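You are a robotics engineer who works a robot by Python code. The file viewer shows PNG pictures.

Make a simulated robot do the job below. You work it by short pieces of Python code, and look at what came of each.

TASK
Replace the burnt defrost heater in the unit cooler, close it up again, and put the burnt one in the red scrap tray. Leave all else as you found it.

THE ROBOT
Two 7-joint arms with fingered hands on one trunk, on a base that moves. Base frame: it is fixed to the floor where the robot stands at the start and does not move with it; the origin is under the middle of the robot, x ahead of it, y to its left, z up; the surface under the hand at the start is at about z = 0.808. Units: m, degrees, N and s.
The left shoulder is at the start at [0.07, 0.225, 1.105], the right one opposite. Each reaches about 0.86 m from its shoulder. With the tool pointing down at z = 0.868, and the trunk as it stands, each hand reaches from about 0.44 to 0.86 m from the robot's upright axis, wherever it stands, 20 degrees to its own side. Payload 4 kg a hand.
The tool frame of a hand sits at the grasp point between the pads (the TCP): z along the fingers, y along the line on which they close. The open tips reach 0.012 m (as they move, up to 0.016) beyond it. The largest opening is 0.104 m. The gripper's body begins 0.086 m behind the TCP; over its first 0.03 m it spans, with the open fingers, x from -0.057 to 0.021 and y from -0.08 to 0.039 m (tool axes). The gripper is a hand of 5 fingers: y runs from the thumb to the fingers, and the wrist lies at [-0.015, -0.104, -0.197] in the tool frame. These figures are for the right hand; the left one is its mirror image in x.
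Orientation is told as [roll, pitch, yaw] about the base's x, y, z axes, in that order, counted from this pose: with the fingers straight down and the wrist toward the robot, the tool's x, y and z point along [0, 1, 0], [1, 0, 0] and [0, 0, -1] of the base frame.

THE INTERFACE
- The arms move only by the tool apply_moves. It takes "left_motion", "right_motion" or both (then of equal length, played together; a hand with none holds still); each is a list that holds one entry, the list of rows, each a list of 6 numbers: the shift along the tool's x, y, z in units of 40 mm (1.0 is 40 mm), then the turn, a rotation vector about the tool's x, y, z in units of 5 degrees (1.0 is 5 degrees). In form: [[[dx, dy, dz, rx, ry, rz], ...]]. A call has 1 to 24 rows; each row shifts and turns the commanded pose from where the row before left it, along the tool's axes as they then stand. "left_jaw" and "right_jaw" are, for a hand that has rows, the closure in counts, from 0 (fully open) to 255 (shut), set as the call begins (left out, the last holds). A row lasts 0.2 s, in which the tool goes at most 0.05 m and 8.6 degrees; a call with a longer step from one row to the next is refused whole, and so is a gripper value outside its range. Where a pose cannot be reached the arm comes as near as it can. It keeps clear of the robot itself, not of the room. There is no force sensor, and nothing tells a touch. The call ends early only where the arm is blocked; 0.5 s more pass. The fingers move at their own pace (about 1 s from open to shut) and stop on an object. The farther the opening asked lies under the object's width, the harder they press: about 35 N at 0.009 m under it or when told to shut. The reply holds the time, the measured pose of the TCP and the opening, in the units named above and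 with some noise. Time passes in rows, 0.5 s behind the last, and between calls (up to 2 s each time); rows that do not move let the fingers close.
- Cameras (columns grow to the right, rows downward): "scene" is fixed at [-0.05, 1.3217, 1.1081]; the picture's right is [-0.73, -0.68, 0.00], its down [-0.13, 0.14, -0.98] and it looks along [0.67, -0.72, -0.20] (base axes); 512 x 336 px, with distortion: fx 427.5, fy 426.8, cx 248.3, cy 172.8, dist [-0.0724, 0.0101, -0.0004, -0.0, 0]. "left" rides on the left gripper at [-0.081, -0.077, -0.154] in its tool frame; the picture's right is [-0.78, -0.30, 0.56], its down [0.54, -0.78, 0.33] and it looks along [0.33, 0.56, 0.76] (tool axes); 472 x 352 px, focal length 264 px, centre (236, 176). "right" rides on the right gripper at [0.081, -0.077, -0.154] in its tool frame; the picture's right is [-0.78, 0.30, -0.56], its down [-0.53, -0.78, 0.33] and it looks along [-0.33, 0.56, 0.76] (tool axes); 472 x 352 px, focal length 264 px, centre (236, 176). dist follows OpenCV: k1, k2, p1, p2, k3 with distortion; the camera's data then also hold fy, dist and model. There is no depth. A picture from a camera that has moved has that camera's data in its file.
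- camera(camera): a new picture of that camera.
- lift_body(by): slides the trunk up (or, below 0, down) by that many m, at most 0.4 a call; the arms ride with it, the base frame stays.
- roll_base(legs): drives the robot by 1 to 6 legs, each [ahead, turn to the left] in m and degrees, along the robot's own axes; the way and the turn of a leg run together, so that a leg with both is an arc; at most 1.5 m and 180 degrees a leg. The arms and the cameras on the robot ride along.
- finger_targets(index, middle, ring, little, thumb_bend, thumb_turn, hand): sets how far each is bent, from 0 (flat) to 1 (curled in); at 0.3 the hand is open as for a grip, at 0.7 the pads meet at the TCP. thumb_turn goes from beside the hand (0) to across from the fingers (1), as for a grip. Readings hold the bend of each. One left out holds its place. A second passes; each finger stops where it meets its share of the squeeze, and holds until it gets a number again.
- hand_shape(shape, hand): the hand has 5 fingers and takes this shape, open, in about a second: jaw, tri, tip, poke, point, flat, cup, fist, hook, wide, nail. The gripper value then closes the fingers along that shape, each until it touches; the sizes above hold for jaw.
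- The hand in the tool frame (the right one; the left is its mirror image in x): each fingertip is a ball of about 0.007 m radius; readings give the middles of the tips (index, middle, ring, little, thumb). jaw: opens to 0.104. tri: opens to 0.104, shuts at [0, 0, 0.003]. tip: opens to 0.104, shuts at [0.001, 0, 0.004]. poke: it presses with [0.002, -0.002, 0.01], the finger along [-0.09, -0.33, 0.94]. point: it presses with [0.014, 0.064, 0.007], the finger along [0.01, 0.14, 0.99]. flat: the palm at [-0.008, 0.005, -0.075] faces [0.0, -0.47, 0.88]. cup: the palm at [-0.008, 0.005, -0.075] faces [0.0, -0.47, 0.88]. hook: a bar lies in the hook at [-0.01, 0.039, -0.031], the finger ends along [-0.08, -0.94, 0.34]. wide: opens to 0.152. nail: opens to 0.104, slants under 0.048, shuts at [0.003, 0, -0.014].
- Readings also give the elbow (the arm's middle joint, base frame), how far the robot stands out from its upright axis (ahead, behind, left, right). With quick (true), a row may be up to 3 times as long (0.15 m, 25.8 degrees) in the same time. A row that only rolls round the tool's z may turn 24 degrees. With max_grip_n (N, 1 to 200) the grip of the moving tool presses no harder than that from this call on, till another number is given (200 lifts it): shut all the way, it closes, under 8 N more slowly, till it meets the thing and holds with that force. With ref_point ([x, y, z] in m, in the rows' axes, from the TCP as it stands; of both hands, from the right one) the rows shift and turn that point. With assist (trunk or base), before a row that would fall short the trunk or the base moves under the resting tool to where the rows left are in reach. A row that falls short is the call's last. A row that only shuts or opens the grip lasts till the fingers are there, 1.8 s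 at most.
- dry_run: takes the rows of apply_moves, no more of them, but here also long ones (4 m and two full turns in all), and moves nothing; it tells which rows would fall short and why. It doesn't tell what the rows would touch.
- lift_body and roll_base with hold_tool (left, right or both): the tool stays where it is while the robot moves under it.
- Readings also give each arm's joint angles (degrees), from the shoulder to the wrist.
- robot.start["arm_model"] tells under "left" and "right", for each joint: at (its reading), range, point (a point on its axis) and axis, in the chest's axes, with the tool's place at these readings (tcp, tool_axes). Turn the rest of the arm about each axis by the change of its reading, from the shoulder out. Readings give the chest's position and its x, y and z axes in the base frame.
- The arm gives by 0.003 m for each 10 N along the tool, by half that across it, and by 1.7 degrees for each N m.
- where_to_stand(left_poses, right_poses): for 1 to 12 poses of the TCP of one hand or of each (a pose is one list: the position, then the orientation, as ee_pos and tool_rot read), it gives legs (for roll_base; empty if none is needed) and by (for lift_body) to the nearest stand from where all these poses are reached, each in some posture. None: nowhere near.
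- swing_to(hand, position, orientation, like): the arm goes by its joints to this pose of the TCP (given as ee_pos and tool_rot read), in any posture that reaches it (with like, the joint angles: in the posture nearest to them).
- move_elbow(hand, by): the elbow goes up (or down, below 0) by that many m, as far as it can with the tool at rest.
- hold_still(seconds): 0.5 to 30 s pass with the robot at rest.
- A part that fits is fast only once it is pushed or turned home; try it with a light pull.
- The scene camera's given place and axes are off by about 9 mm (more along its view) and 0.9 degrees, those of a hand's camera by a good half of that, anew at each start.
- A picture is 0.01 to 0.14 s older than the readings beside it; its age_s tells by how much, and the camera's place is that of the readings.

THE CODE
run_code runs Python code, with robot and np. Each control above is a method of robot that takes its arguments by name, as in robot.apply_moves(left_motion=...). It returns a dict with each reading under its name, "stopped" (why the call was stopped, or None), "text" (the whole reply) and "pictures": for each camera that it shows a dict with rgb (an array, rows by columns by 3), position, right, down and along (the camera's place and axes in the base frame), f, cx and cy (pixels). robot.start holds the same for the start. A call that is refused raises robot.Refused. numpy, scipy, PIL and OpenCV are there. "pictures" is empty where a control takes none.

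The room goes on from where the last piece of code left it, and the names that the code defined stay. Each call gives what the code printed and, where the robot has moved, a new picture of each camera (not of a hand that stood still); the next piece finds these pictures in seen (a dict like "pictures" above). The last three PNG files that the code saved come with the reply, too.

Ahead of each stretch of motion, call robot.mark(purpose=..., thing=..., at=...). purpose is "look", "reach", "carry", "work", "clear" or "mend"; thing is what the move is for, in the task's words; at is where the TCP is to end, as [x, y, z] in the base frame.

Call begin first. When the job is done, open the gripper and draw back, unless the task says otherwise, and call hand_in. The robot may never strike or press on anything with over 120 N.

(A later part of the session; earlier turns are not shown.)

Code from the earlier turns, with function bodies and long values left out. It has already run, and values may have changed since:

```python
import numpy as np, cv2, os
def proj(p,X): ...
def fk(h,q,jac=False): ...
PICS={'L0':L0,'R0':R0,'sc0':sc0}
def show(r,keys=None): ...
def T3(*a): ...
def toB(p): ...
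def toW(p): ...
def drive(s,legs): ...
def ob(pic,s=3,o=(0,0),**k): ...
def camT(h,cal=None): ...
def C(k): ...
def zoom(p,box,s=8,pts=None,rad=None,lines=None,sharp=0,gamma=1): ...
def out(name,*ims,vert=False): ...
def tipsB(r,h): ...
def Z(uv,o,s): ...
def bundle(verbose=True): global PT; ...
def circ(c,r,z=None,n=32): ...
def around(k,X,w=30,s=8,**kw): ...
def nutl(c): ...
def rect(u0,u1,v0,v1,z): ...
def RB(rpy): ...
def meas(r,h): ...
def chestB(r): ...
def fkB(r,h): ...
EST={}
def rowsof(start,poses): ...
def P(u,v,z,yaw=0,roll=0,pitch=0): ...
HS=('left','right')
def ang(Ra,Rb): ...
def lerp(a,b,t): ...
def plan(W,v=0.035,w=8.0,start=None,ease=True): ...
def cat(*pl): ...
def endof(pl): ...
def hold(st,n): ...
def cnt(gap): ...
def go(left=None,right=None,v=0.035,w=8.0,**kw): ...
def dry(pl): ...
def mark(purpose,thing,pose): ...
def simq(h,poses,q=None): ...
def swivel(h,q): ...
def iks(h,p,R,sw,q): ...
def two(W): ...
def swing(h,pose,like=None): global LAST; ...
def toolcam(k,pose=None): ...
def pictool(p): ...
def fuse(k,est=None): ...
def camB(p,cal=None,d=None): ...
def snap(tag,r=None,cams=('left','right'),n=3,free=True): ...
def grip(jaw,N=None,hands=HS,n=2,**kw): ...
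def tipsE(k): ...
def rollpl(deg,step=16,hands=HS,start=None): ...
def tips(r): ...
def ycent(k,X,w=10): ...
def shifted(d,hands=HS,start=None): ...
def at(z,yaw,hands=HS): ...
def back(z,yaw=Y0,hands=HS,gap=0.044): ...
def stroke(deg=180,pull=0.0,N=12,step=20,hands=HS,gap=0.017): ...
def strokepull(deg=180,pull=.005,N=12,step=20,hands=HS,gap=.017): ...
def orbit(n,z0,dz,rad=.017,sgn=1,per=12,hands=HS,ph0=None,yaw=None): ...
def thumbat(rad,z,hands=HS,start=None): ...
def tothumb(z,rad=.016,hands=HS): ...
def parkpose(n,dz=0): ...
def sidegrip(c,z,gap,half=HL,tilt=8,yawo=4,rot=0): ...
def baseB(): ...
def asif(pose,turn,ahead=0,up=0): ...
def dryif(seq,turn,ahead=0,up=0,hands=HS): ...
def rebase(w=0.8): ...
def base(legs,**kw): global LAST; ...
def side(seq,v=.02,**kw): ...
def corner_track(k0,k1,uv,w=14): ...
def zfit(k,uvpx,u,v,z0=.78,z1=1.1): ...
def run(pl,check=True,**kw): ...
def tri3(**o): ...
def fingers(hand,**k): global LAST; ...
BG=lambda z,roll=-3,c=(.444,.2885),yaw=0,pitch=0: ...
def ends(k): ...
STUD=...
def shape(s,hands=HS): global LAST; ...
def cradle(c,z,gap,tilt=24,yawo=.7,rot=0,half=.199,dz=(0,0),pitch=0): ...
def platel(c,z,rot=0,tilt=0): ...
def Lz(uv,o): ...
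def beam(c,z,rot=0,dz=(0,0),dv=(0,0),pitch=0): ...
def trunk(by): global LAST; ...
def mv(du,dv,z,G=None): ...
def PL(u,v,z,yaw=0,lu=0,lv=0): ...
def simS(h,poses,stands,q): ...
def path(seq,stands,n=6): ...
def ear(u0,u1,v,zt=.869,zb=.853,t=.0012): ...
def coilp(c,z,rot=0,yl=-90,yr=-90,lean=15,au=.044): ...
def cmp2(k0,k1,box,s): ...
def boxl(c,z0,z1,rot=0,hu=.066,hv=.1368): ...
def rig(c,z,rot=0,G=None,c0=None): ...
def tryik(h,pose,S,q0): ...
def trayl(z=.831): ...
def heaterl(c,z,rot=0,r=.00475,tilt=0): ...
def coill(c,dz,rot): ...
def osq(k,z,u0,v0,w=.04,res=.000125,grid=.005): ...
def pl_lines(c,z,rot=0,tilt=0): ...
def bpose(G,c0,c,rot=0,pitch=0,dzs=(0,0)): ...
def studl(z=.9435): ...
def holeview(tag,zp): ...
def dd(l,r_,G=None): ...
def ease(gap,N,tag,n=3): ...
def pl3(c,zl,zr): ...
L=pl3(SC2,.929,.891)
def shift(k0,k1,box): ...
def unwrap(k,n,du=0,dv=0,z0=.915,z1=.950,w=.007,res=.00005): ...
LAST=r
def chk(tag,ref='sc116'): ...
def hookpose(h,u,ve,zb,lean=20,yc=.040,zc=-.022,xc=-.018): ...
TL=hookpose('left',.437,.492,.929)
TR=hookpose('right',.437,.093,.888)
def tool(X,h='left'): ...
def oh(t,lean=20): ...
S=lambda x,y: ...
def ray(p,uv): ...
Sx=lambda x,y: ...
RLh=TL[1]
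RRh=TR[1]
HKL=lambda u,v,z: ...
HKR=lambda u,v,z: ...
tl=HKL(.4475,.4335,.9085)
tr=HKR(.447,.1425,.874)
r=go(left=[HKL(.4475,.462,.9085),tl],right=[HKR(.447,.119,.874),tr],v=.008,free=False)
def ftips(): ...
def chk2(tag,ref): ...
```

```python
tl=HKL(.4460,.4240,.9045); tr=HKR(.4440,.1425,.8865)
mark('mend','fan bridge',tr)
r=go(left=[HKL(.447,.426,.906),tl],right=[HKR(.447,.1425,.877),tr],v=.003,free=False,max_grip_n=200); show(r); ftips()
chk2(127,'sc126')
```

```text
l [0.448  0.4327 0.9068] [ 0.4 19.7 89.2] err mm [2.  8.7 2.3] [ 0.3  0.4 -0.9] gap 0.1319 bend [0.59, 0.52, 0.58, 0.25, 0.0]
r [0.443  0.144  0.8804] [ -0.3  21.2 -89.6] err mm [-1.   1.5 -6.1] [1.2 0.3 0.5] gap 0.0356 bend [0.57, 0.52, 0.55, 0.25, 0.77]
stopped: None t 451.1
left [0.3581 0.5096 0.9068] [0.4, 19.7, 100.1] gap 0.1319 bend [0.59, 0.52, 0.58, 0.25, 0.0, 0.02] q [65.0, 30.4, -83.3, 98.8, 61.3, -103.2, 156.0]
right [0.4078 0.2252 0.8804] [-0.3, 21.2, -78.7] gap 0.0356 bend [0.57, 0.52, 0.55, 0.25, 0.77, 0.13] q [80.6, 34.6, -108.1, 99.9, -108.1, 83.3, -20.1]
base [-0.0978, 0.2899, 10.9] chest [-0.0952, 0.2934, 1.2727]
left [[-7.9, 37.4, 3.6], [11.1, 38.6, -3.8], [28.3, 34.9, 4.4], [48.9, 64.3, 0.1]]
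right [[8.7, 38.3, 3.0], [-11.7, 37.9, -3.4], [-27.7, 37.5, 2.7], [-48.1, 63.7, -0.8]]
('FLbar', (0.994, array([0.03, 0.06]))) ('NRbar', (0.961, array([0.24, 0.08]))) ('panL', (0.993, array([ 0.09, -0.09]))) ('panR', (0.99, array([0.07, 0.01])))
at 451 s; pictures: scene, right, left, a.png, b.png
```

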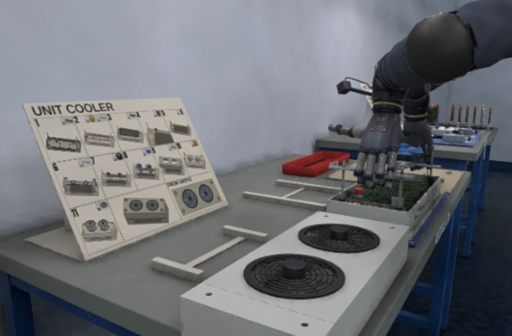

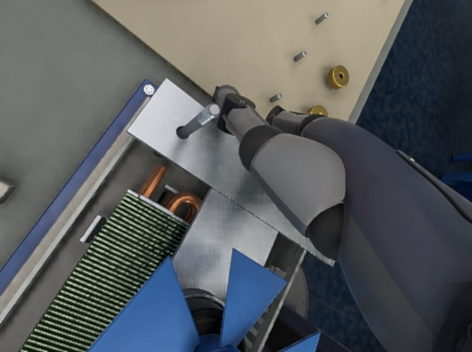

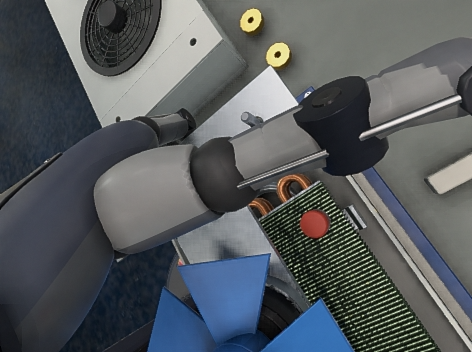

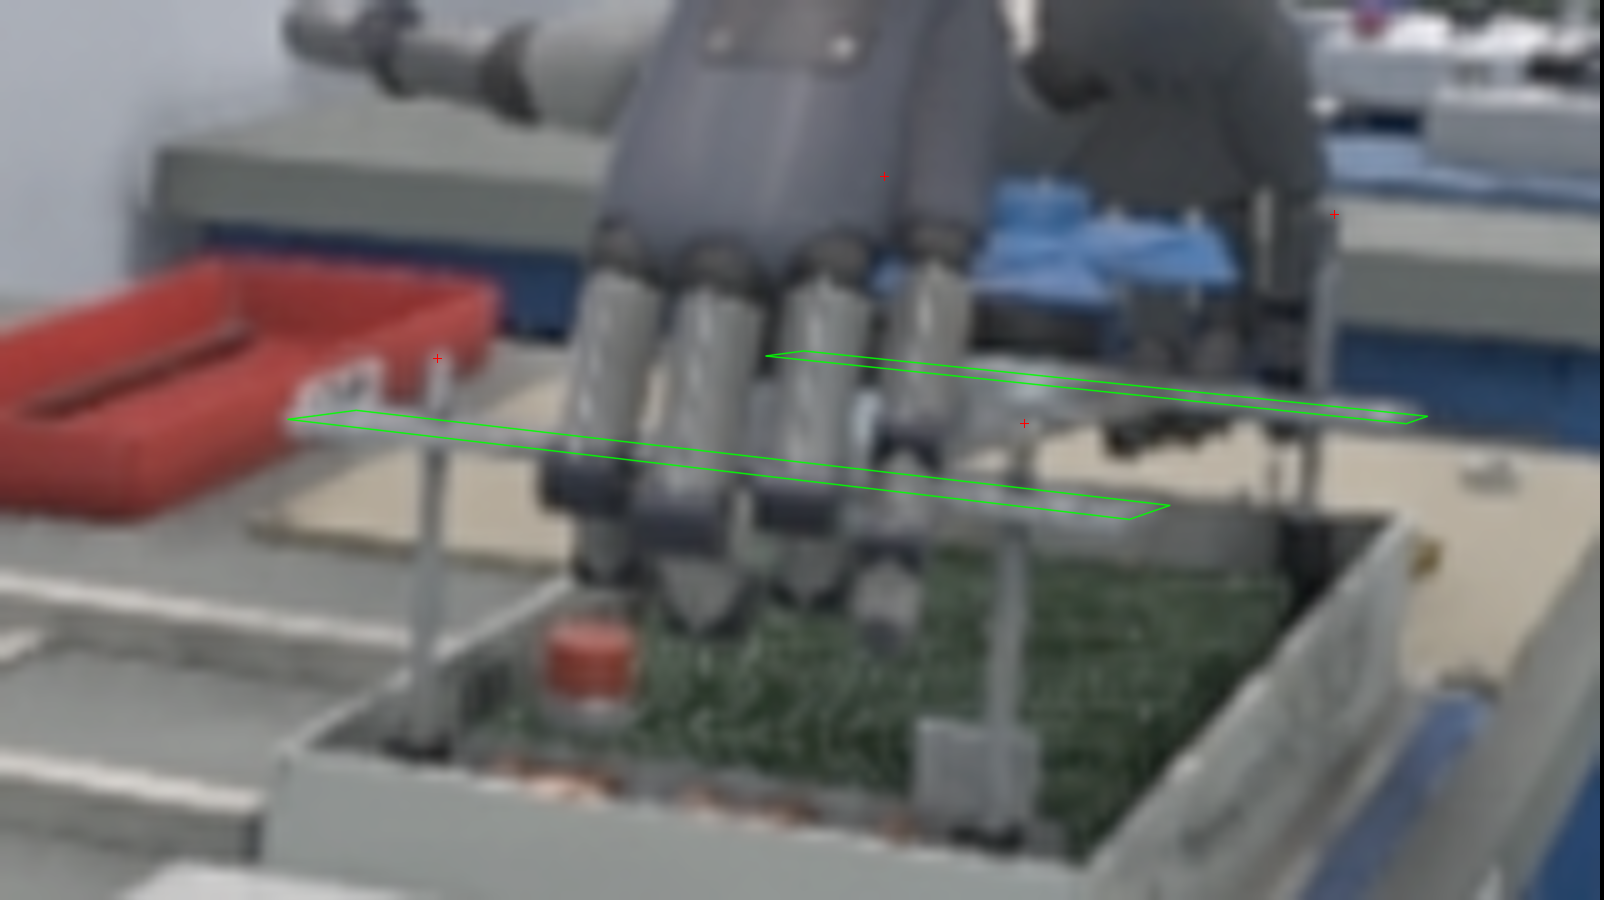

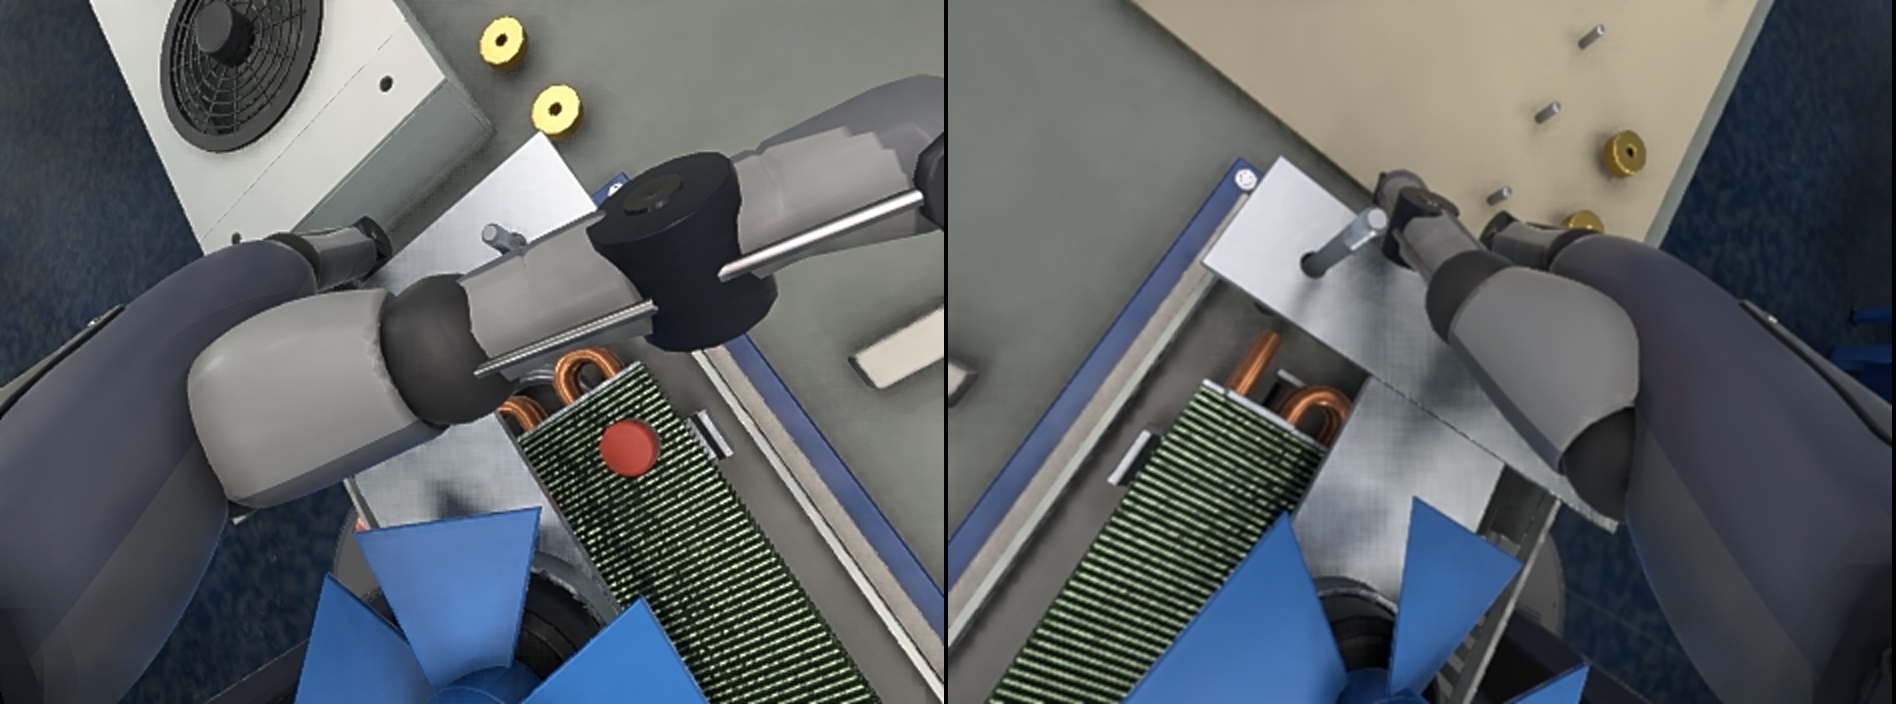

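```python
tl=HKL(.4455,.4215,.9005); tr=HKR(.4400,.1425,.8965)
mark('mend','fan bridge',tr)
r=go(left=tl,right=tr,v=.0025,free=False); show(r); ftips()
chk2(128,'sc127')
```

```text
l [0.447  0.4337 0.904 ] [ 1.1 19.3 89.2] err mm [ 1.5 12.2  3.5] [ 0.7  1.  -1.2] gap 0.1319 bend [0.59, 0.52, 0.58, 0.22, 0.0]
r [0.4433 0.1446 0.8853] [ -0.2  22.3 -89.2] err mm [  3.3   2.1 -11.2] [2.3 0.2 0.9] gap 0.0351 bend [0.55, 0.52, 0.54, 0.25, 0.77]
stopped: None t 452.7
left [0.3569 0.5104 0.904 ] [1.1, 19.3, 100.1] gap 0.1319 bend [0.59, 0.52, 0.58, 0.22, 0.0, 0.02] q [65.0, 30.1, -83.4, 98.4, 61.3, -103.6, 155.8]
right [0.408  0.2258 0.8853] [-0.2, 22.3, -78.3] gap 0.0351 bend [0.55, 0.52, 0.54, 0.25, 0.77, 0.13] q [80.9, 35.8, -107.7, 101.5, -108.0, 82.8, -20.3]
base [-0.0978, 0.2899, 11.0] chest [-0.0947, 0.294, 1.2729]
left [[-7.9, 37.4, 3.6], [11.1, 38.6, -3.8], [28.3, 34.9, 4.4], [49.3, 67.6, 0.6]]
right [[9.3, 38.0, 2.3], [-11.7, 37.9, -3.4], [-26.7, 38.3, 1.1], [-48.1, 63.7, -0.8]]
('FLbar', (0.988, array([ 0.02, -0.05]))) ('NRbar', (0.921, array([ 0.28, -0.54]))) ('panL', (0.992, array([0.09, 0.08]))) ('panR', (0.975, array([ 0.14, -0.64])))
at 453 s; pictures: scene, right, a.png, b.png
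```

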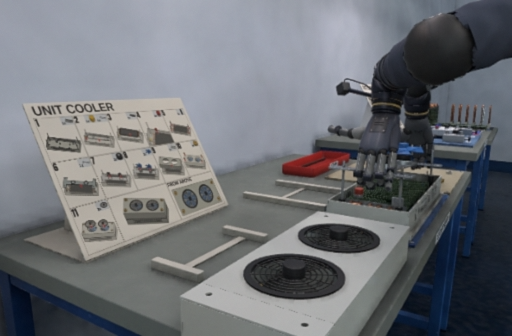

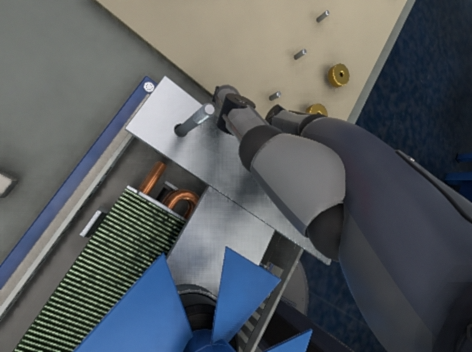

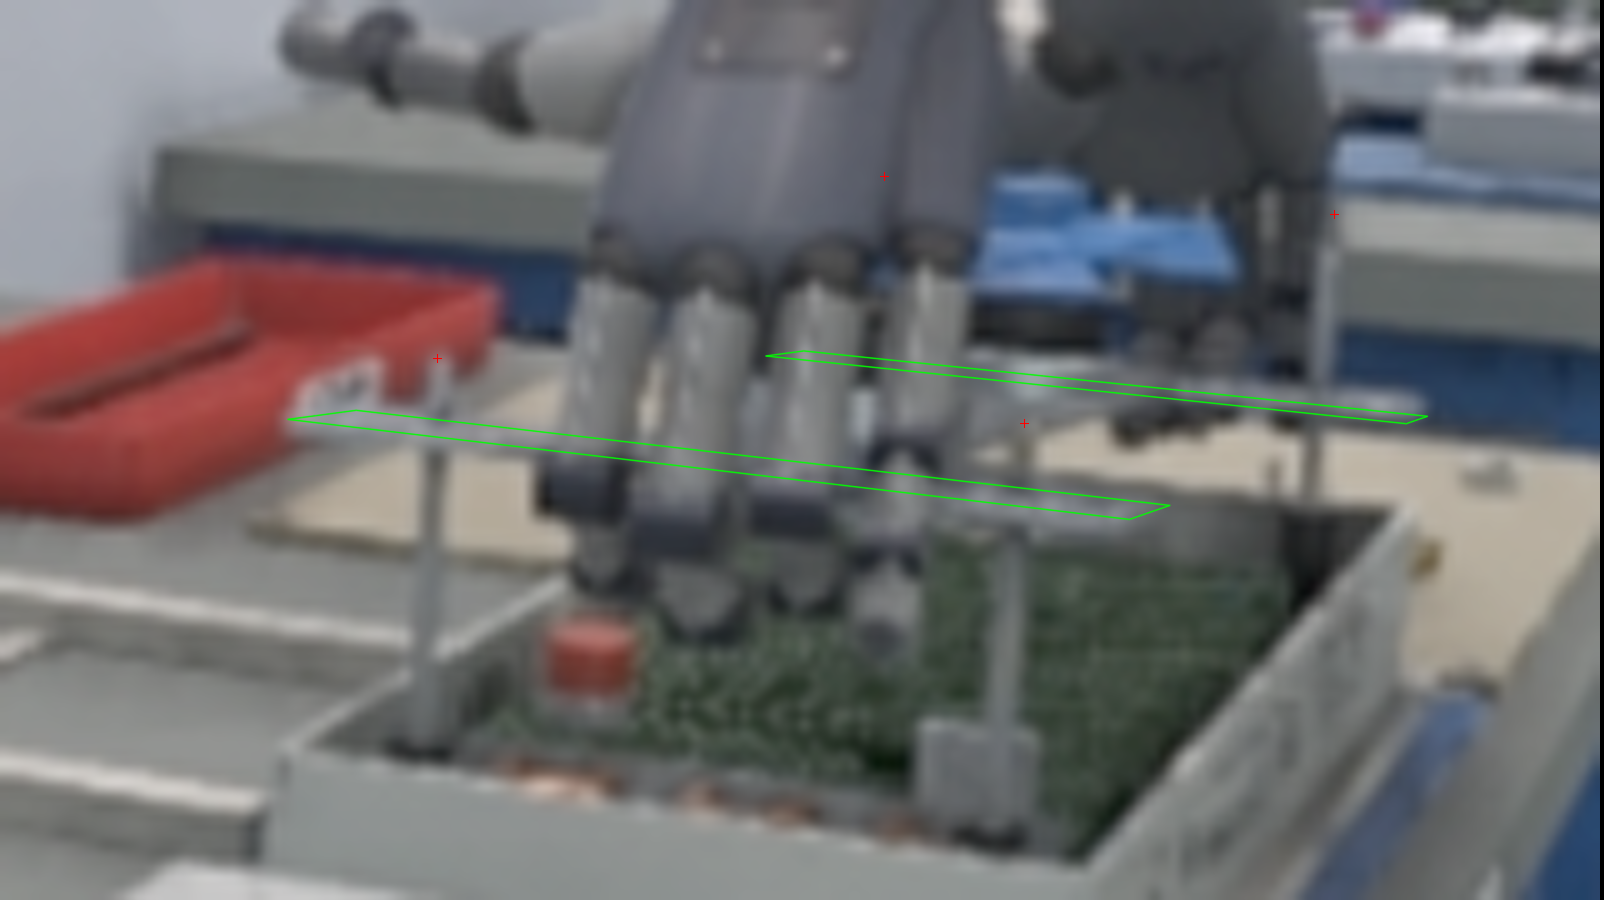

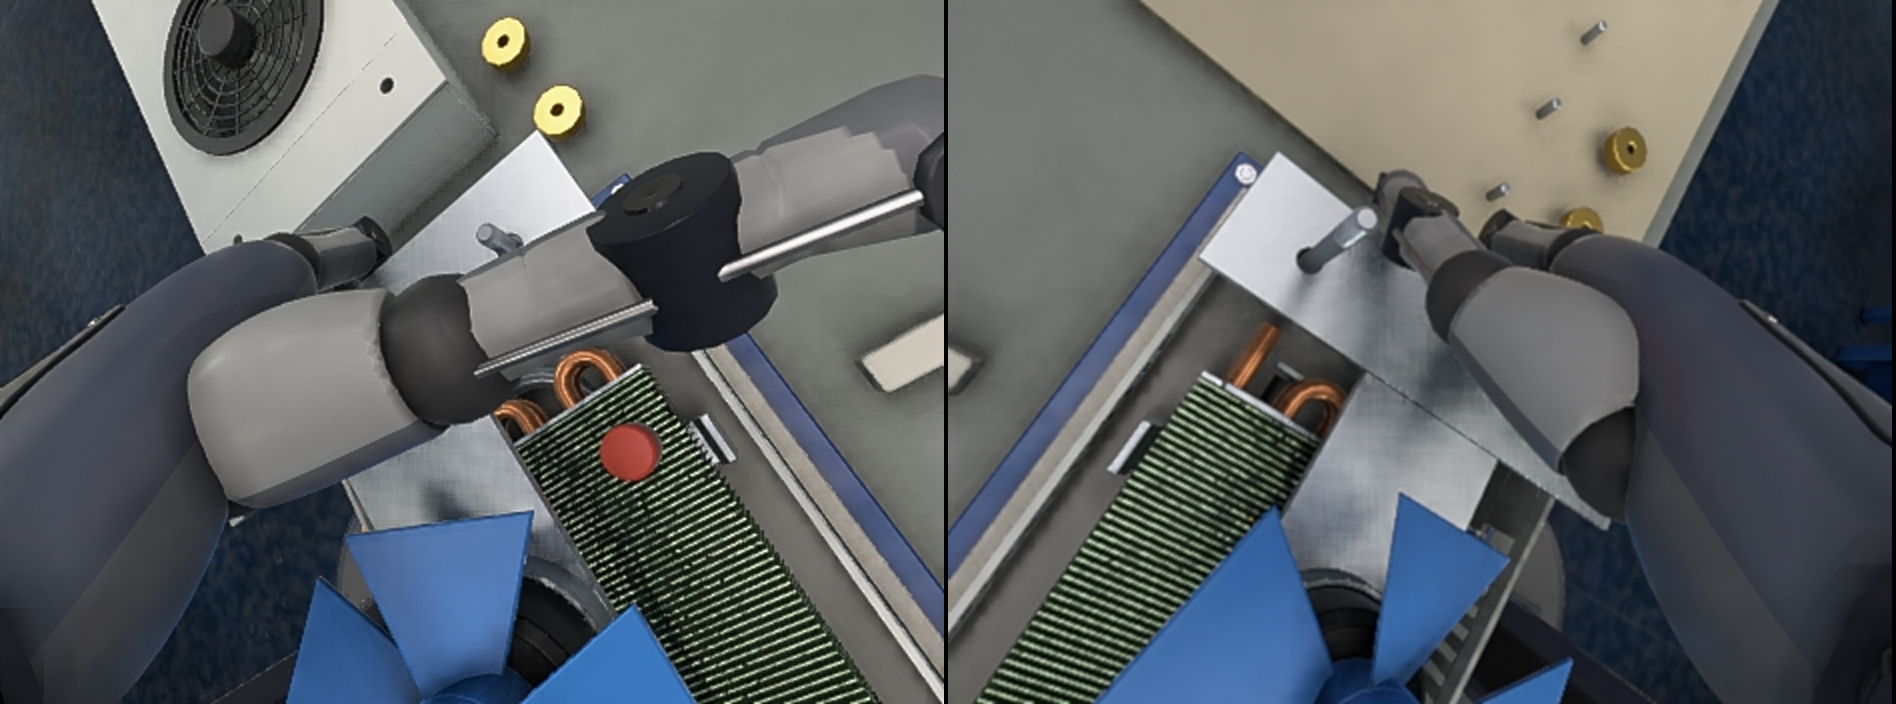

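```python
for yaw,lu in ((0,0),(0,8),(30,0),(60,0),(90,0)):
    R=PL(0,0,0,yaw,lu,0)[1]; T=(np.array([.369,.470,.930])-R@np.array([.0195,.028,-.021]),R)
    W={'left':[HKL(.447,.475,.91),(HKL(.43,.49,.975)[0],RLh),(T[0]+[0,0,.04],R),T,(T[0]-[0,0,.033],R)]}
    pl=plan(W,.03,8); q=simq('left',pl['left']); print(yaw,lu,T[0]); print(np.round(q[[-5,-3,-1]])); dry(pl)
```

```text
0 0 [0.341  0.4505 0.909 ]
[[  76.   48. -106.  140.   28.  -89.  106.    0.]
 [  63.   50. -101.  138.   17.  -86.   96.    0.]
 [  55.   49. -100.  133.   10.  -82.   95.    0.]]
every row is in reach
0 8 [0.3383 0.4505 0.9131]
[[  79.   49. -103.  137.   41.  -86.  103.    0.]
 [  73.   49. -104.  136.   32.  -82.   96.    0.]
 [  64.   49. -103.  131.   25.  -79.   95.    0.]]
every row is in reach
30 0 [0.3545 0.4391 0.909 ]
[[  82.   34. -108.  131.   45. -103.  138.    0.]
 [  77.   33. -112.  131.   36. -102.  134.    0.]
 [  69.   33. -112.  126.   28. -101.  132.    0.]]
every row is in reach
60 0 [0.3719 0.436  0.909 ]
[[  82.   28. -104.  120.   62. -109.  158.    0.]
 [  80.   24. -111.  118.   57. -108.  159.    0.]
 [  74.   23. -112.  114.   50. -106.  158.    0.]]
every row is in reach
90 0 [0.3885 0.442  0.909 ]
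[[  79.   29.  -97.  109.   72. -112.  169.    8.]
 [  76.   23. -101.  102.   69. -112.  169.   21.]
 [  68.   22. -100.   99.   62. -112.  169.   14.]]
left hand would fall short: row 8 (row 8: joint 6, 7 at its end (1 is at the shoulder); short by 0.012 m and 3.0 degrees; another posture of the arm reaches the last pose; with assist the robot looks for a place from which the rows are in reach)
at 453 s; pictures: scene
```

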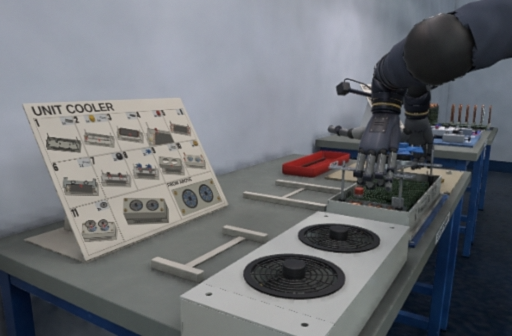

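```python
R0=PL(0,0,0,0,0,0)[1]; TF=(np.array([.341,.4505,.909]),R0)
mark('mend','fan bridge',TF)
tr=HKR(.4450,.1430,.8790)
r=go(left=[HKL(.447,.432,.905),HKL(.447,.448,.907)],right=[tr,tr],v=.007,free=False)
mid=lerp(HKL(0,0,0),TF,.35)[1]
r=go(left=[HKL(.446,.476,.912),(np.array([.43,.49,.965]),lerp(HKL(0,0,0),TF,.12)[1]),(np.array([.39,.475,.985]),lerp(HKL(0,0,0),TF,.55)[1]),(TF[0]+[0,0,.052],R0)],v=[.014,.025,.03,.03]); show(r)
shape('fist',('left',))
snap(129,cams=('left','right','scene'))
out('a.png',zoom(C('sc129'),(300,100,470,205),11,gamma=.7,lines=L[:2]))
out('b.png',*[cv2.resize(PICS[k+'129']['rgb'],None,fx=2,fy=2,interpolation=cv2.INTER_CUBIC) for k in 'LR'])
```

```text
l [0.4475 0.448  0.9074] [-0.1 20.  90.2] err mm [ 0.5 -0.   0.4] [ 0.  -0.1  0.2] gap 0.1319 bend [0.59, 0.52, 0.58, 0.37, 0.0]
r [0.4456 0.1428 0.8786] [ -0.2  20.4 -89.9] err mm [ 0.6 -0.2 -0.4] [0.4 0.2 0.2] gap 0.0355 bend [0.58, 0.52, 0.56, 0.25, 0.77]
l [0.3404 0.4504 0.9605] [-0.1 -0.1  0.1] err mm [-0.6 -0.1 -0.5] [-0.1 -0.1  0.1] gap 0.1319 bend [0.59, 0.52, 0.58, 0.37, 0.0]
stopped: None t 458.0
left [0.2491 0.5066 0.9605] [-0.1, -0.1, 11.0] gap 0.1319 bend [0.59, 0.52, 0.58, 0.37, 0.0, 0.02] q [73.5, 50.7, -104.2, 142.2, 24.9, -86.8, 98.5]
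right [0.4096 0.2244 0.8781] [-0.2, 20.3, -79.0] gap 0.0353 bend [0.58, 0.52, 0.57, 0.25, 0.77, 0.13] q [79.9, 33.5, -108.4, 98.5, -108.6, 83.7, -19.8]
base [-0.0978, 0.2899, 10.9] chest [-0.0963, 0.2896, 1.2781]
left [0.99, 0.96, 0.96, 0.97, 0.88, 0.66] [[-5.8, -5.0, -56.3], [10.0, -7.1, -51.6], [25.0, -9.4, -57.0], [38.0, -11.3, -62.5], [-21.3, 20.7, -20.5]]
at 460 s; pictures: scene, right, left, a.png, b.png
```

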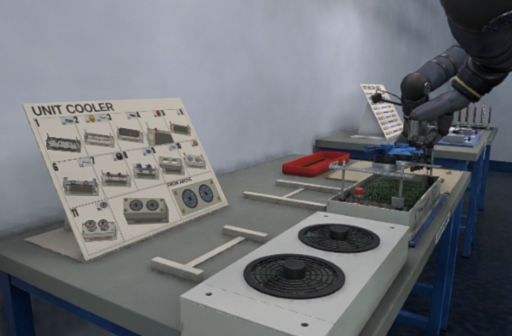

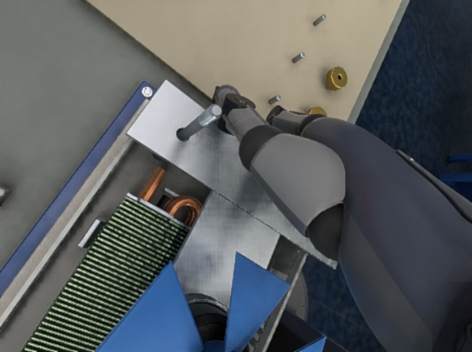

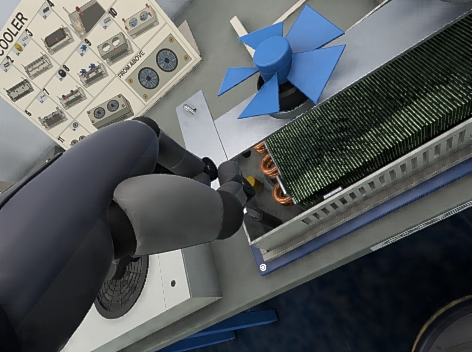

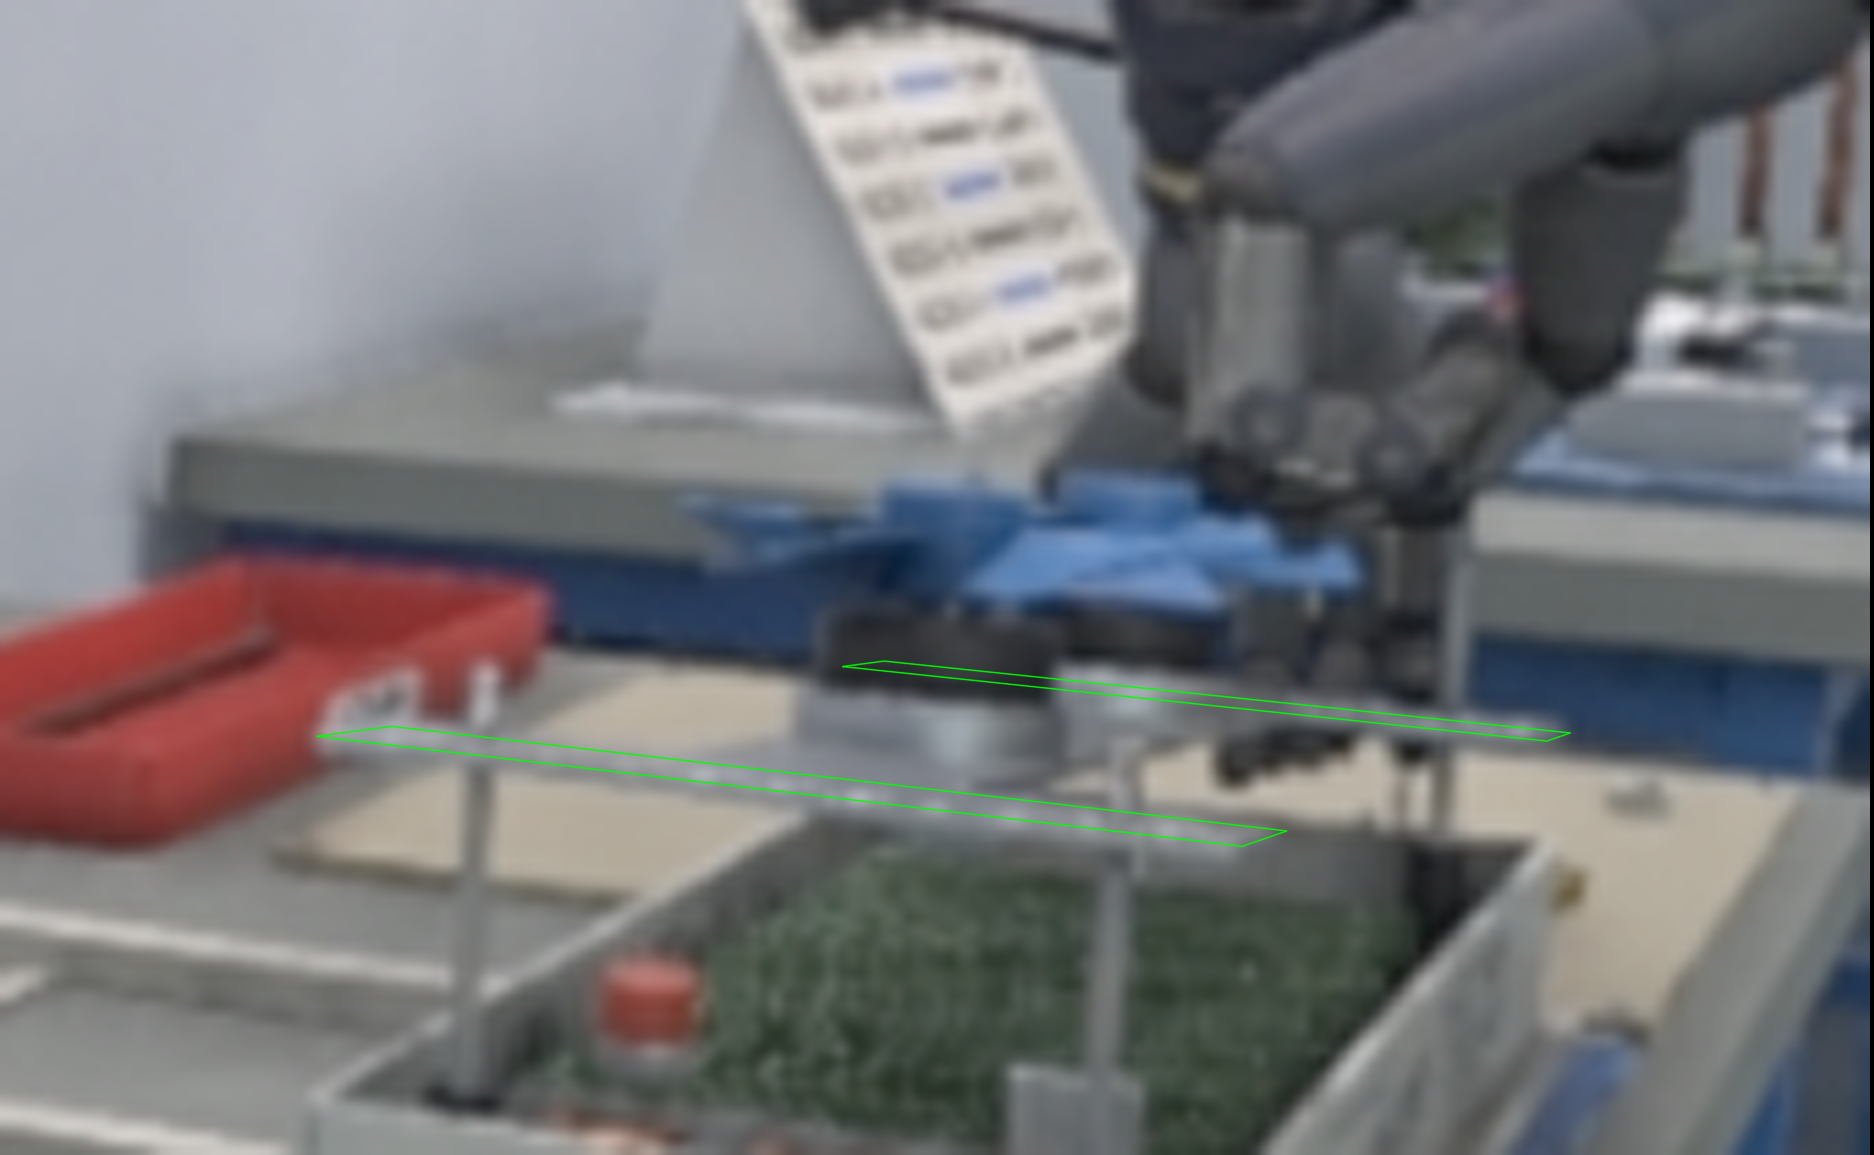

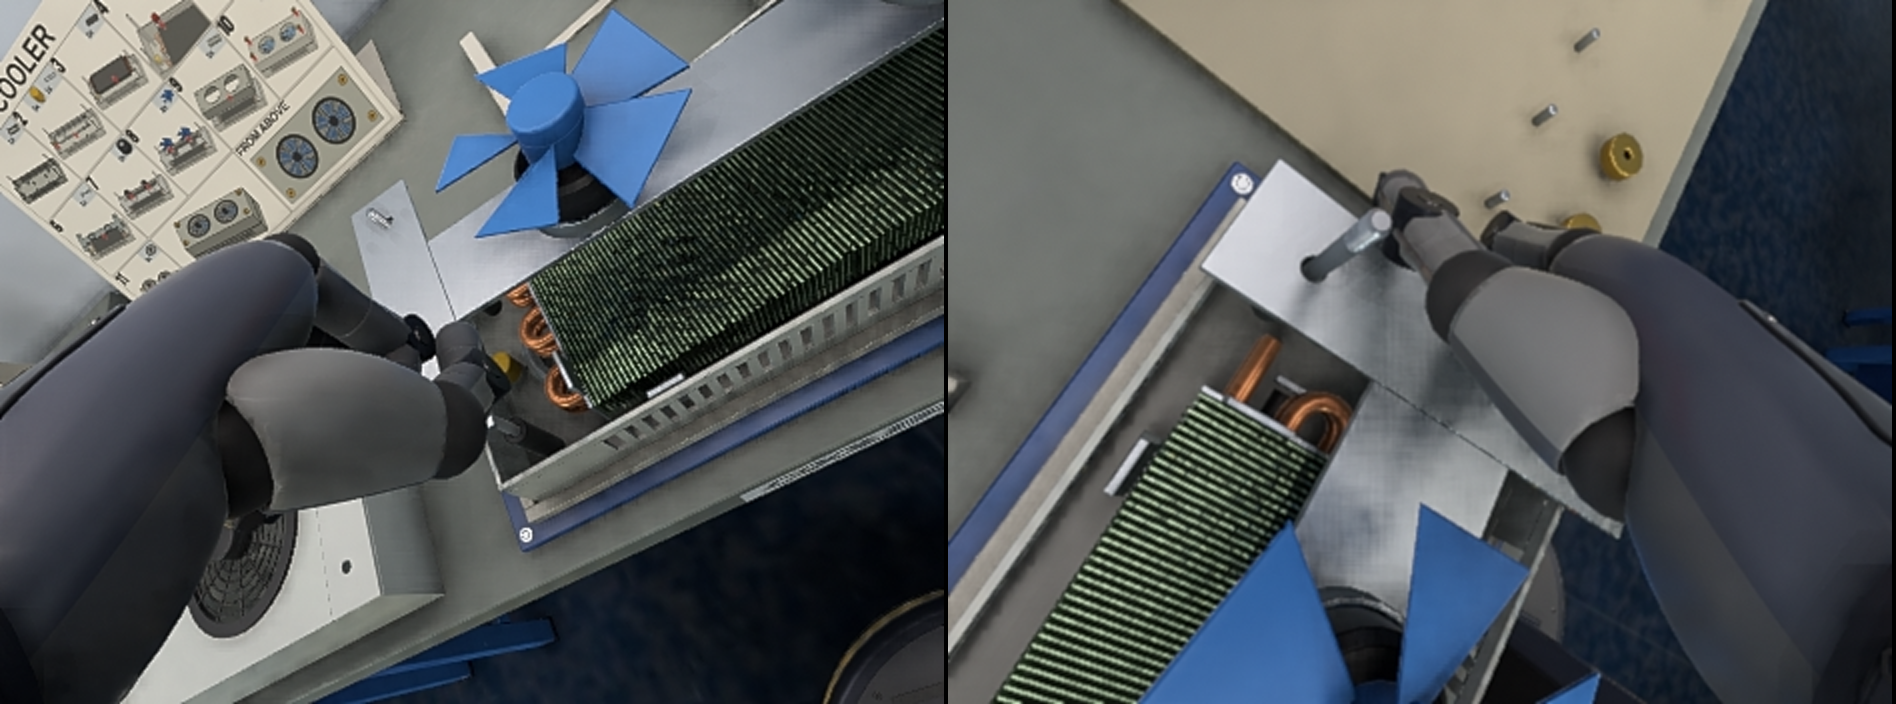

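```python
def onx(k,uv,x,h='left'):
    p=C(k); o1=p['position']; d1=ray(p,np.array(uv,float)); pL,RL=EST[h]; t=(x/1000-RL[:,0]@(o1-pL))/(RL[:,0]@d1); return np.round(tool(o1+t*d1,h),1)
Sx=lambda x,y:(300+x/11-.5,100+y/11-.5)
print('lPIP',onx('sc129',Sx(1265,420),50),'lDIP',onx('sc129',Sx(1392,455),48),'lMCP',onx('sc129',Sx(1250,180),52))
print('iPIP',onx('L129',(210,168),-16))
for y in (0,10,20,30,40):
    print(y,[np.round((proj(C('sc129'),EST['left'][0]+EST['left'][1]@np.array([x,y,-28])/1000)[0]-[300,100]+.5)*11) for x in (11,28,47)])
out('a.png',zoom(C('sc129'),(400,120,445,155),30,gamma=.6))
out('b.png',zoom(C('L129'),(150,130,270,220),12,gamma=.6,lines=[[EST['left'][0]+EST['left'][1]@np.array([-16,y,z])/1000 for z in (-40,-20)] for y in (10,20,30,40)]))
```

```text
lPIP [ 50.   18.3 -44.9] lDIP [ 48.   -2.1 -40.5] lMCP [ 52.   23.6 -84.7]
iPIP [-16.   24.3 -32.7]
0 [array([1412.,  504.]), array([1394.,  515.]), array([1373.,  528.])]
10 [array([1352.,  499.]), array([1333.,  510.]), array([1311.,  523.])]
20 [array([1293.,  494.]), array([1273.,  505.]), array([1250.,  517.])]
30 [array([1235.,  489.]), array([1214.,  499.]), array([1189.,  512.])]
40 [array([1177.,  484.]), array([1155.,  494.]), array([1129.,  507.])]
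at 460 s; pictures: a.png, b.png
```

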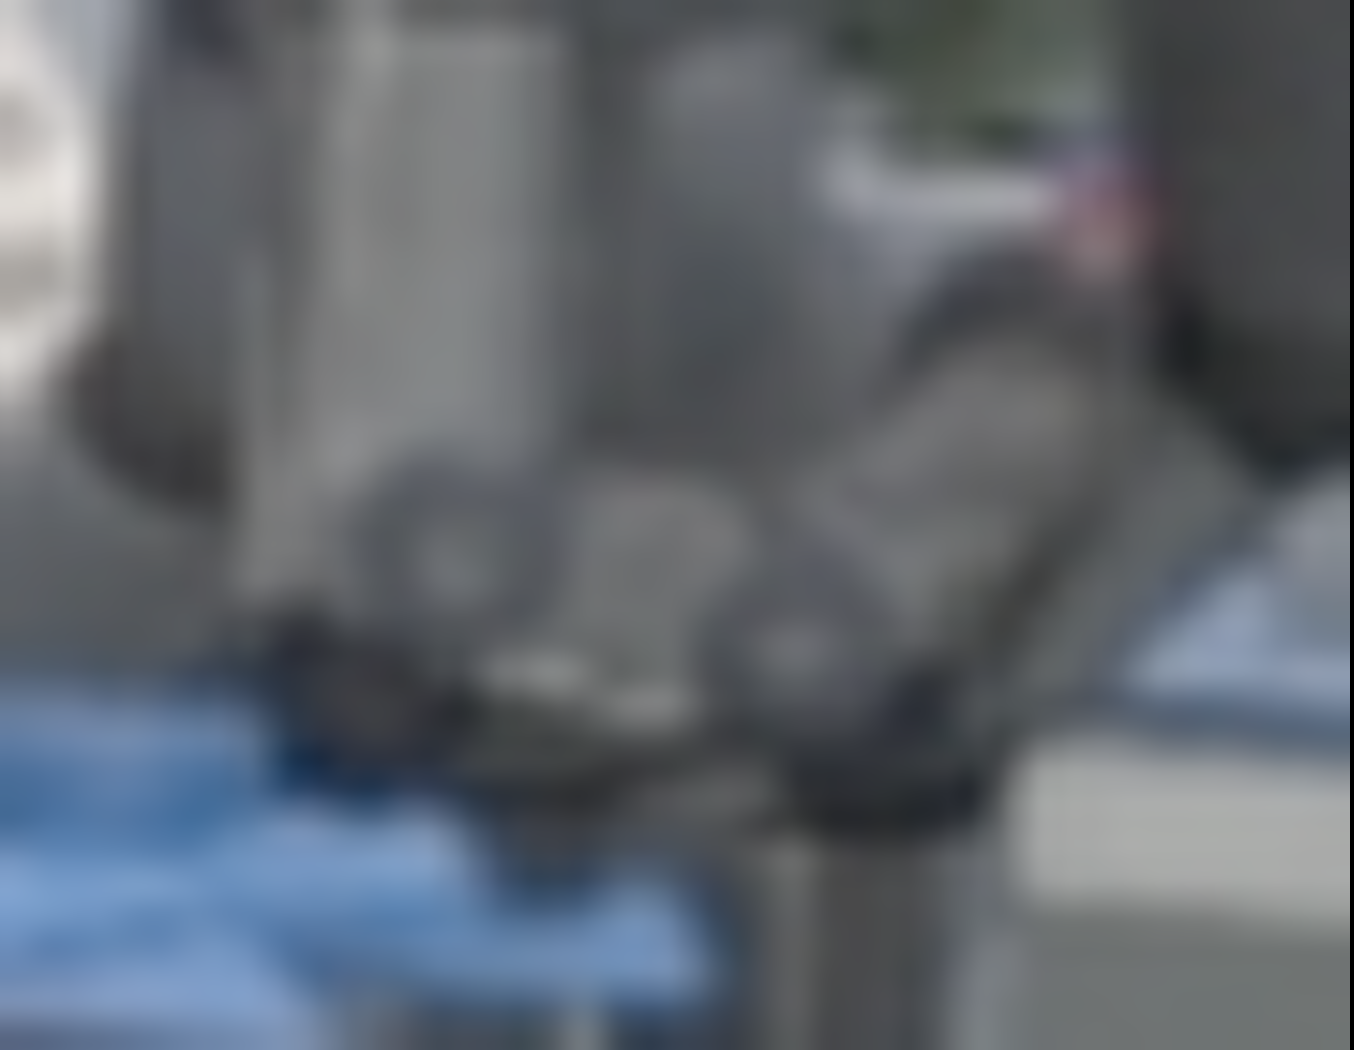

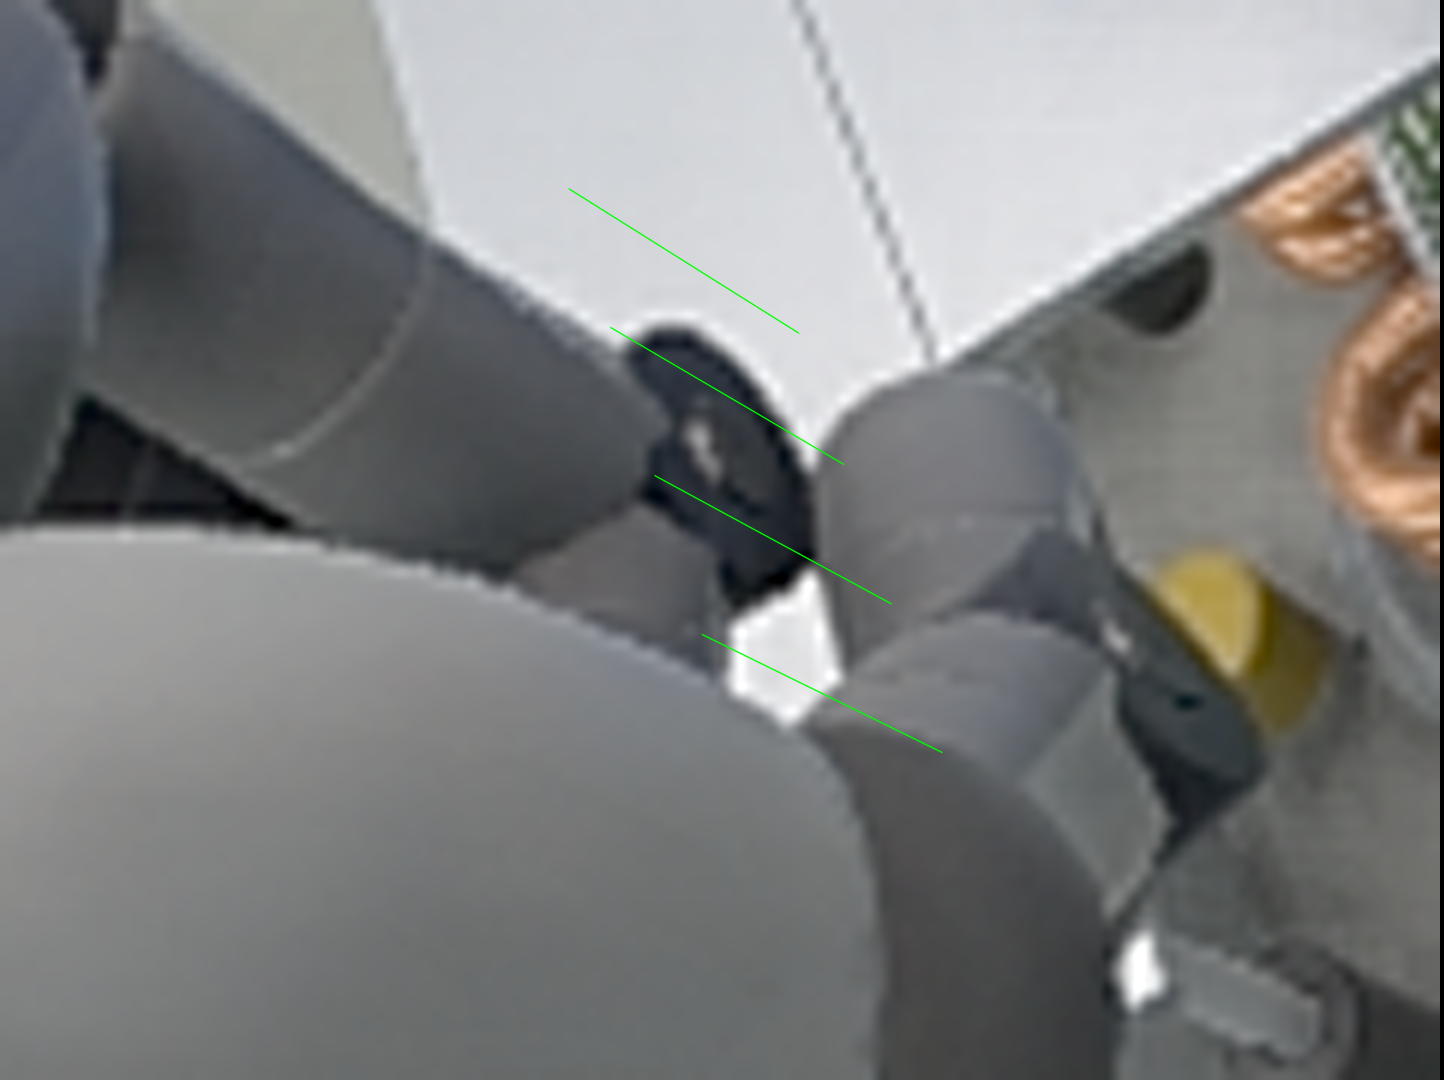

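```python
RF=PL(0,0,0,0,0,5)[1]; FP=lambda z,u=.3425,v=.4505:(np.array([u,v,z]),RF)
mark('mend','fan bridge',FP(.899))
r=go(left=[FP(.918),FP(.899)],right=[HKR(.445,.143,.880),HKR(.445,.143,.883)],v=[.015,.004],free=False); show(r); print(np.round(np.array(r['left_fingertips'])*1000,1))
chk2(130,'sc129')
```

```text
l [0.3451 0.4484 0.9063] [-5.  -0.9  0.3] err mm [ 2.6 -2.1  7.3] [ 0.  -0.9  0.3] gap 0.0962 bend [1.0, 1.0, 1.0, 1.0, 0.86]
r [0.4458 0.1438 0.8797] [  0.   20.8 -89.7] err mm [ 0.8  0.8 -3.3] [0.8 0.  0.3] gap 0.0353 bend [0.57, 0.52, 0.56, 0.25, 0.77]
stopped: None t 461.8
left [0.2541 0.5056 0.9063] [-5.0, -0.9, 11.2] gap 0.0962 bend [1.0, 1.0, 1.0, 1.0, 0.86, 0.84] q [64.7, 53.1, -106.7, 136.1, 12.7, -75.8, 101.2]
right [0.4106 0.2255 0.8797] [0.0, 20.8, -78.8] gap 0.0353 bend [0.57, 0.52, 0.56, 0.25, 0.77, 0.13] q [80.0, 33.8, -108.2, 98.8, -108.5, 83.4, -20.0]
base [-0.0978, 0.2899, 10.9] chest [-0.0979, 0.2907, 1.2765]
[[ -5.4  -4.8 -58.7]
 [ 10.   -7.5 -58.7]
 [ 24.8  -9.1 -63. ]
 [ 36.8 -10.3 -66.7]
 [-19.5  17.7 -19.9]]
('FLbar', (0.997, array([-0.01,  0.01]))) ('NRbar', (0.718, array([5.71, 1.55]))) ('panL', (0.998, array([-0.07, -0.02]))) ('panR', (0.996, array([-0.02,  0.  ])))
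at 462 s; pictures: scene, left, a.png, b.png
```

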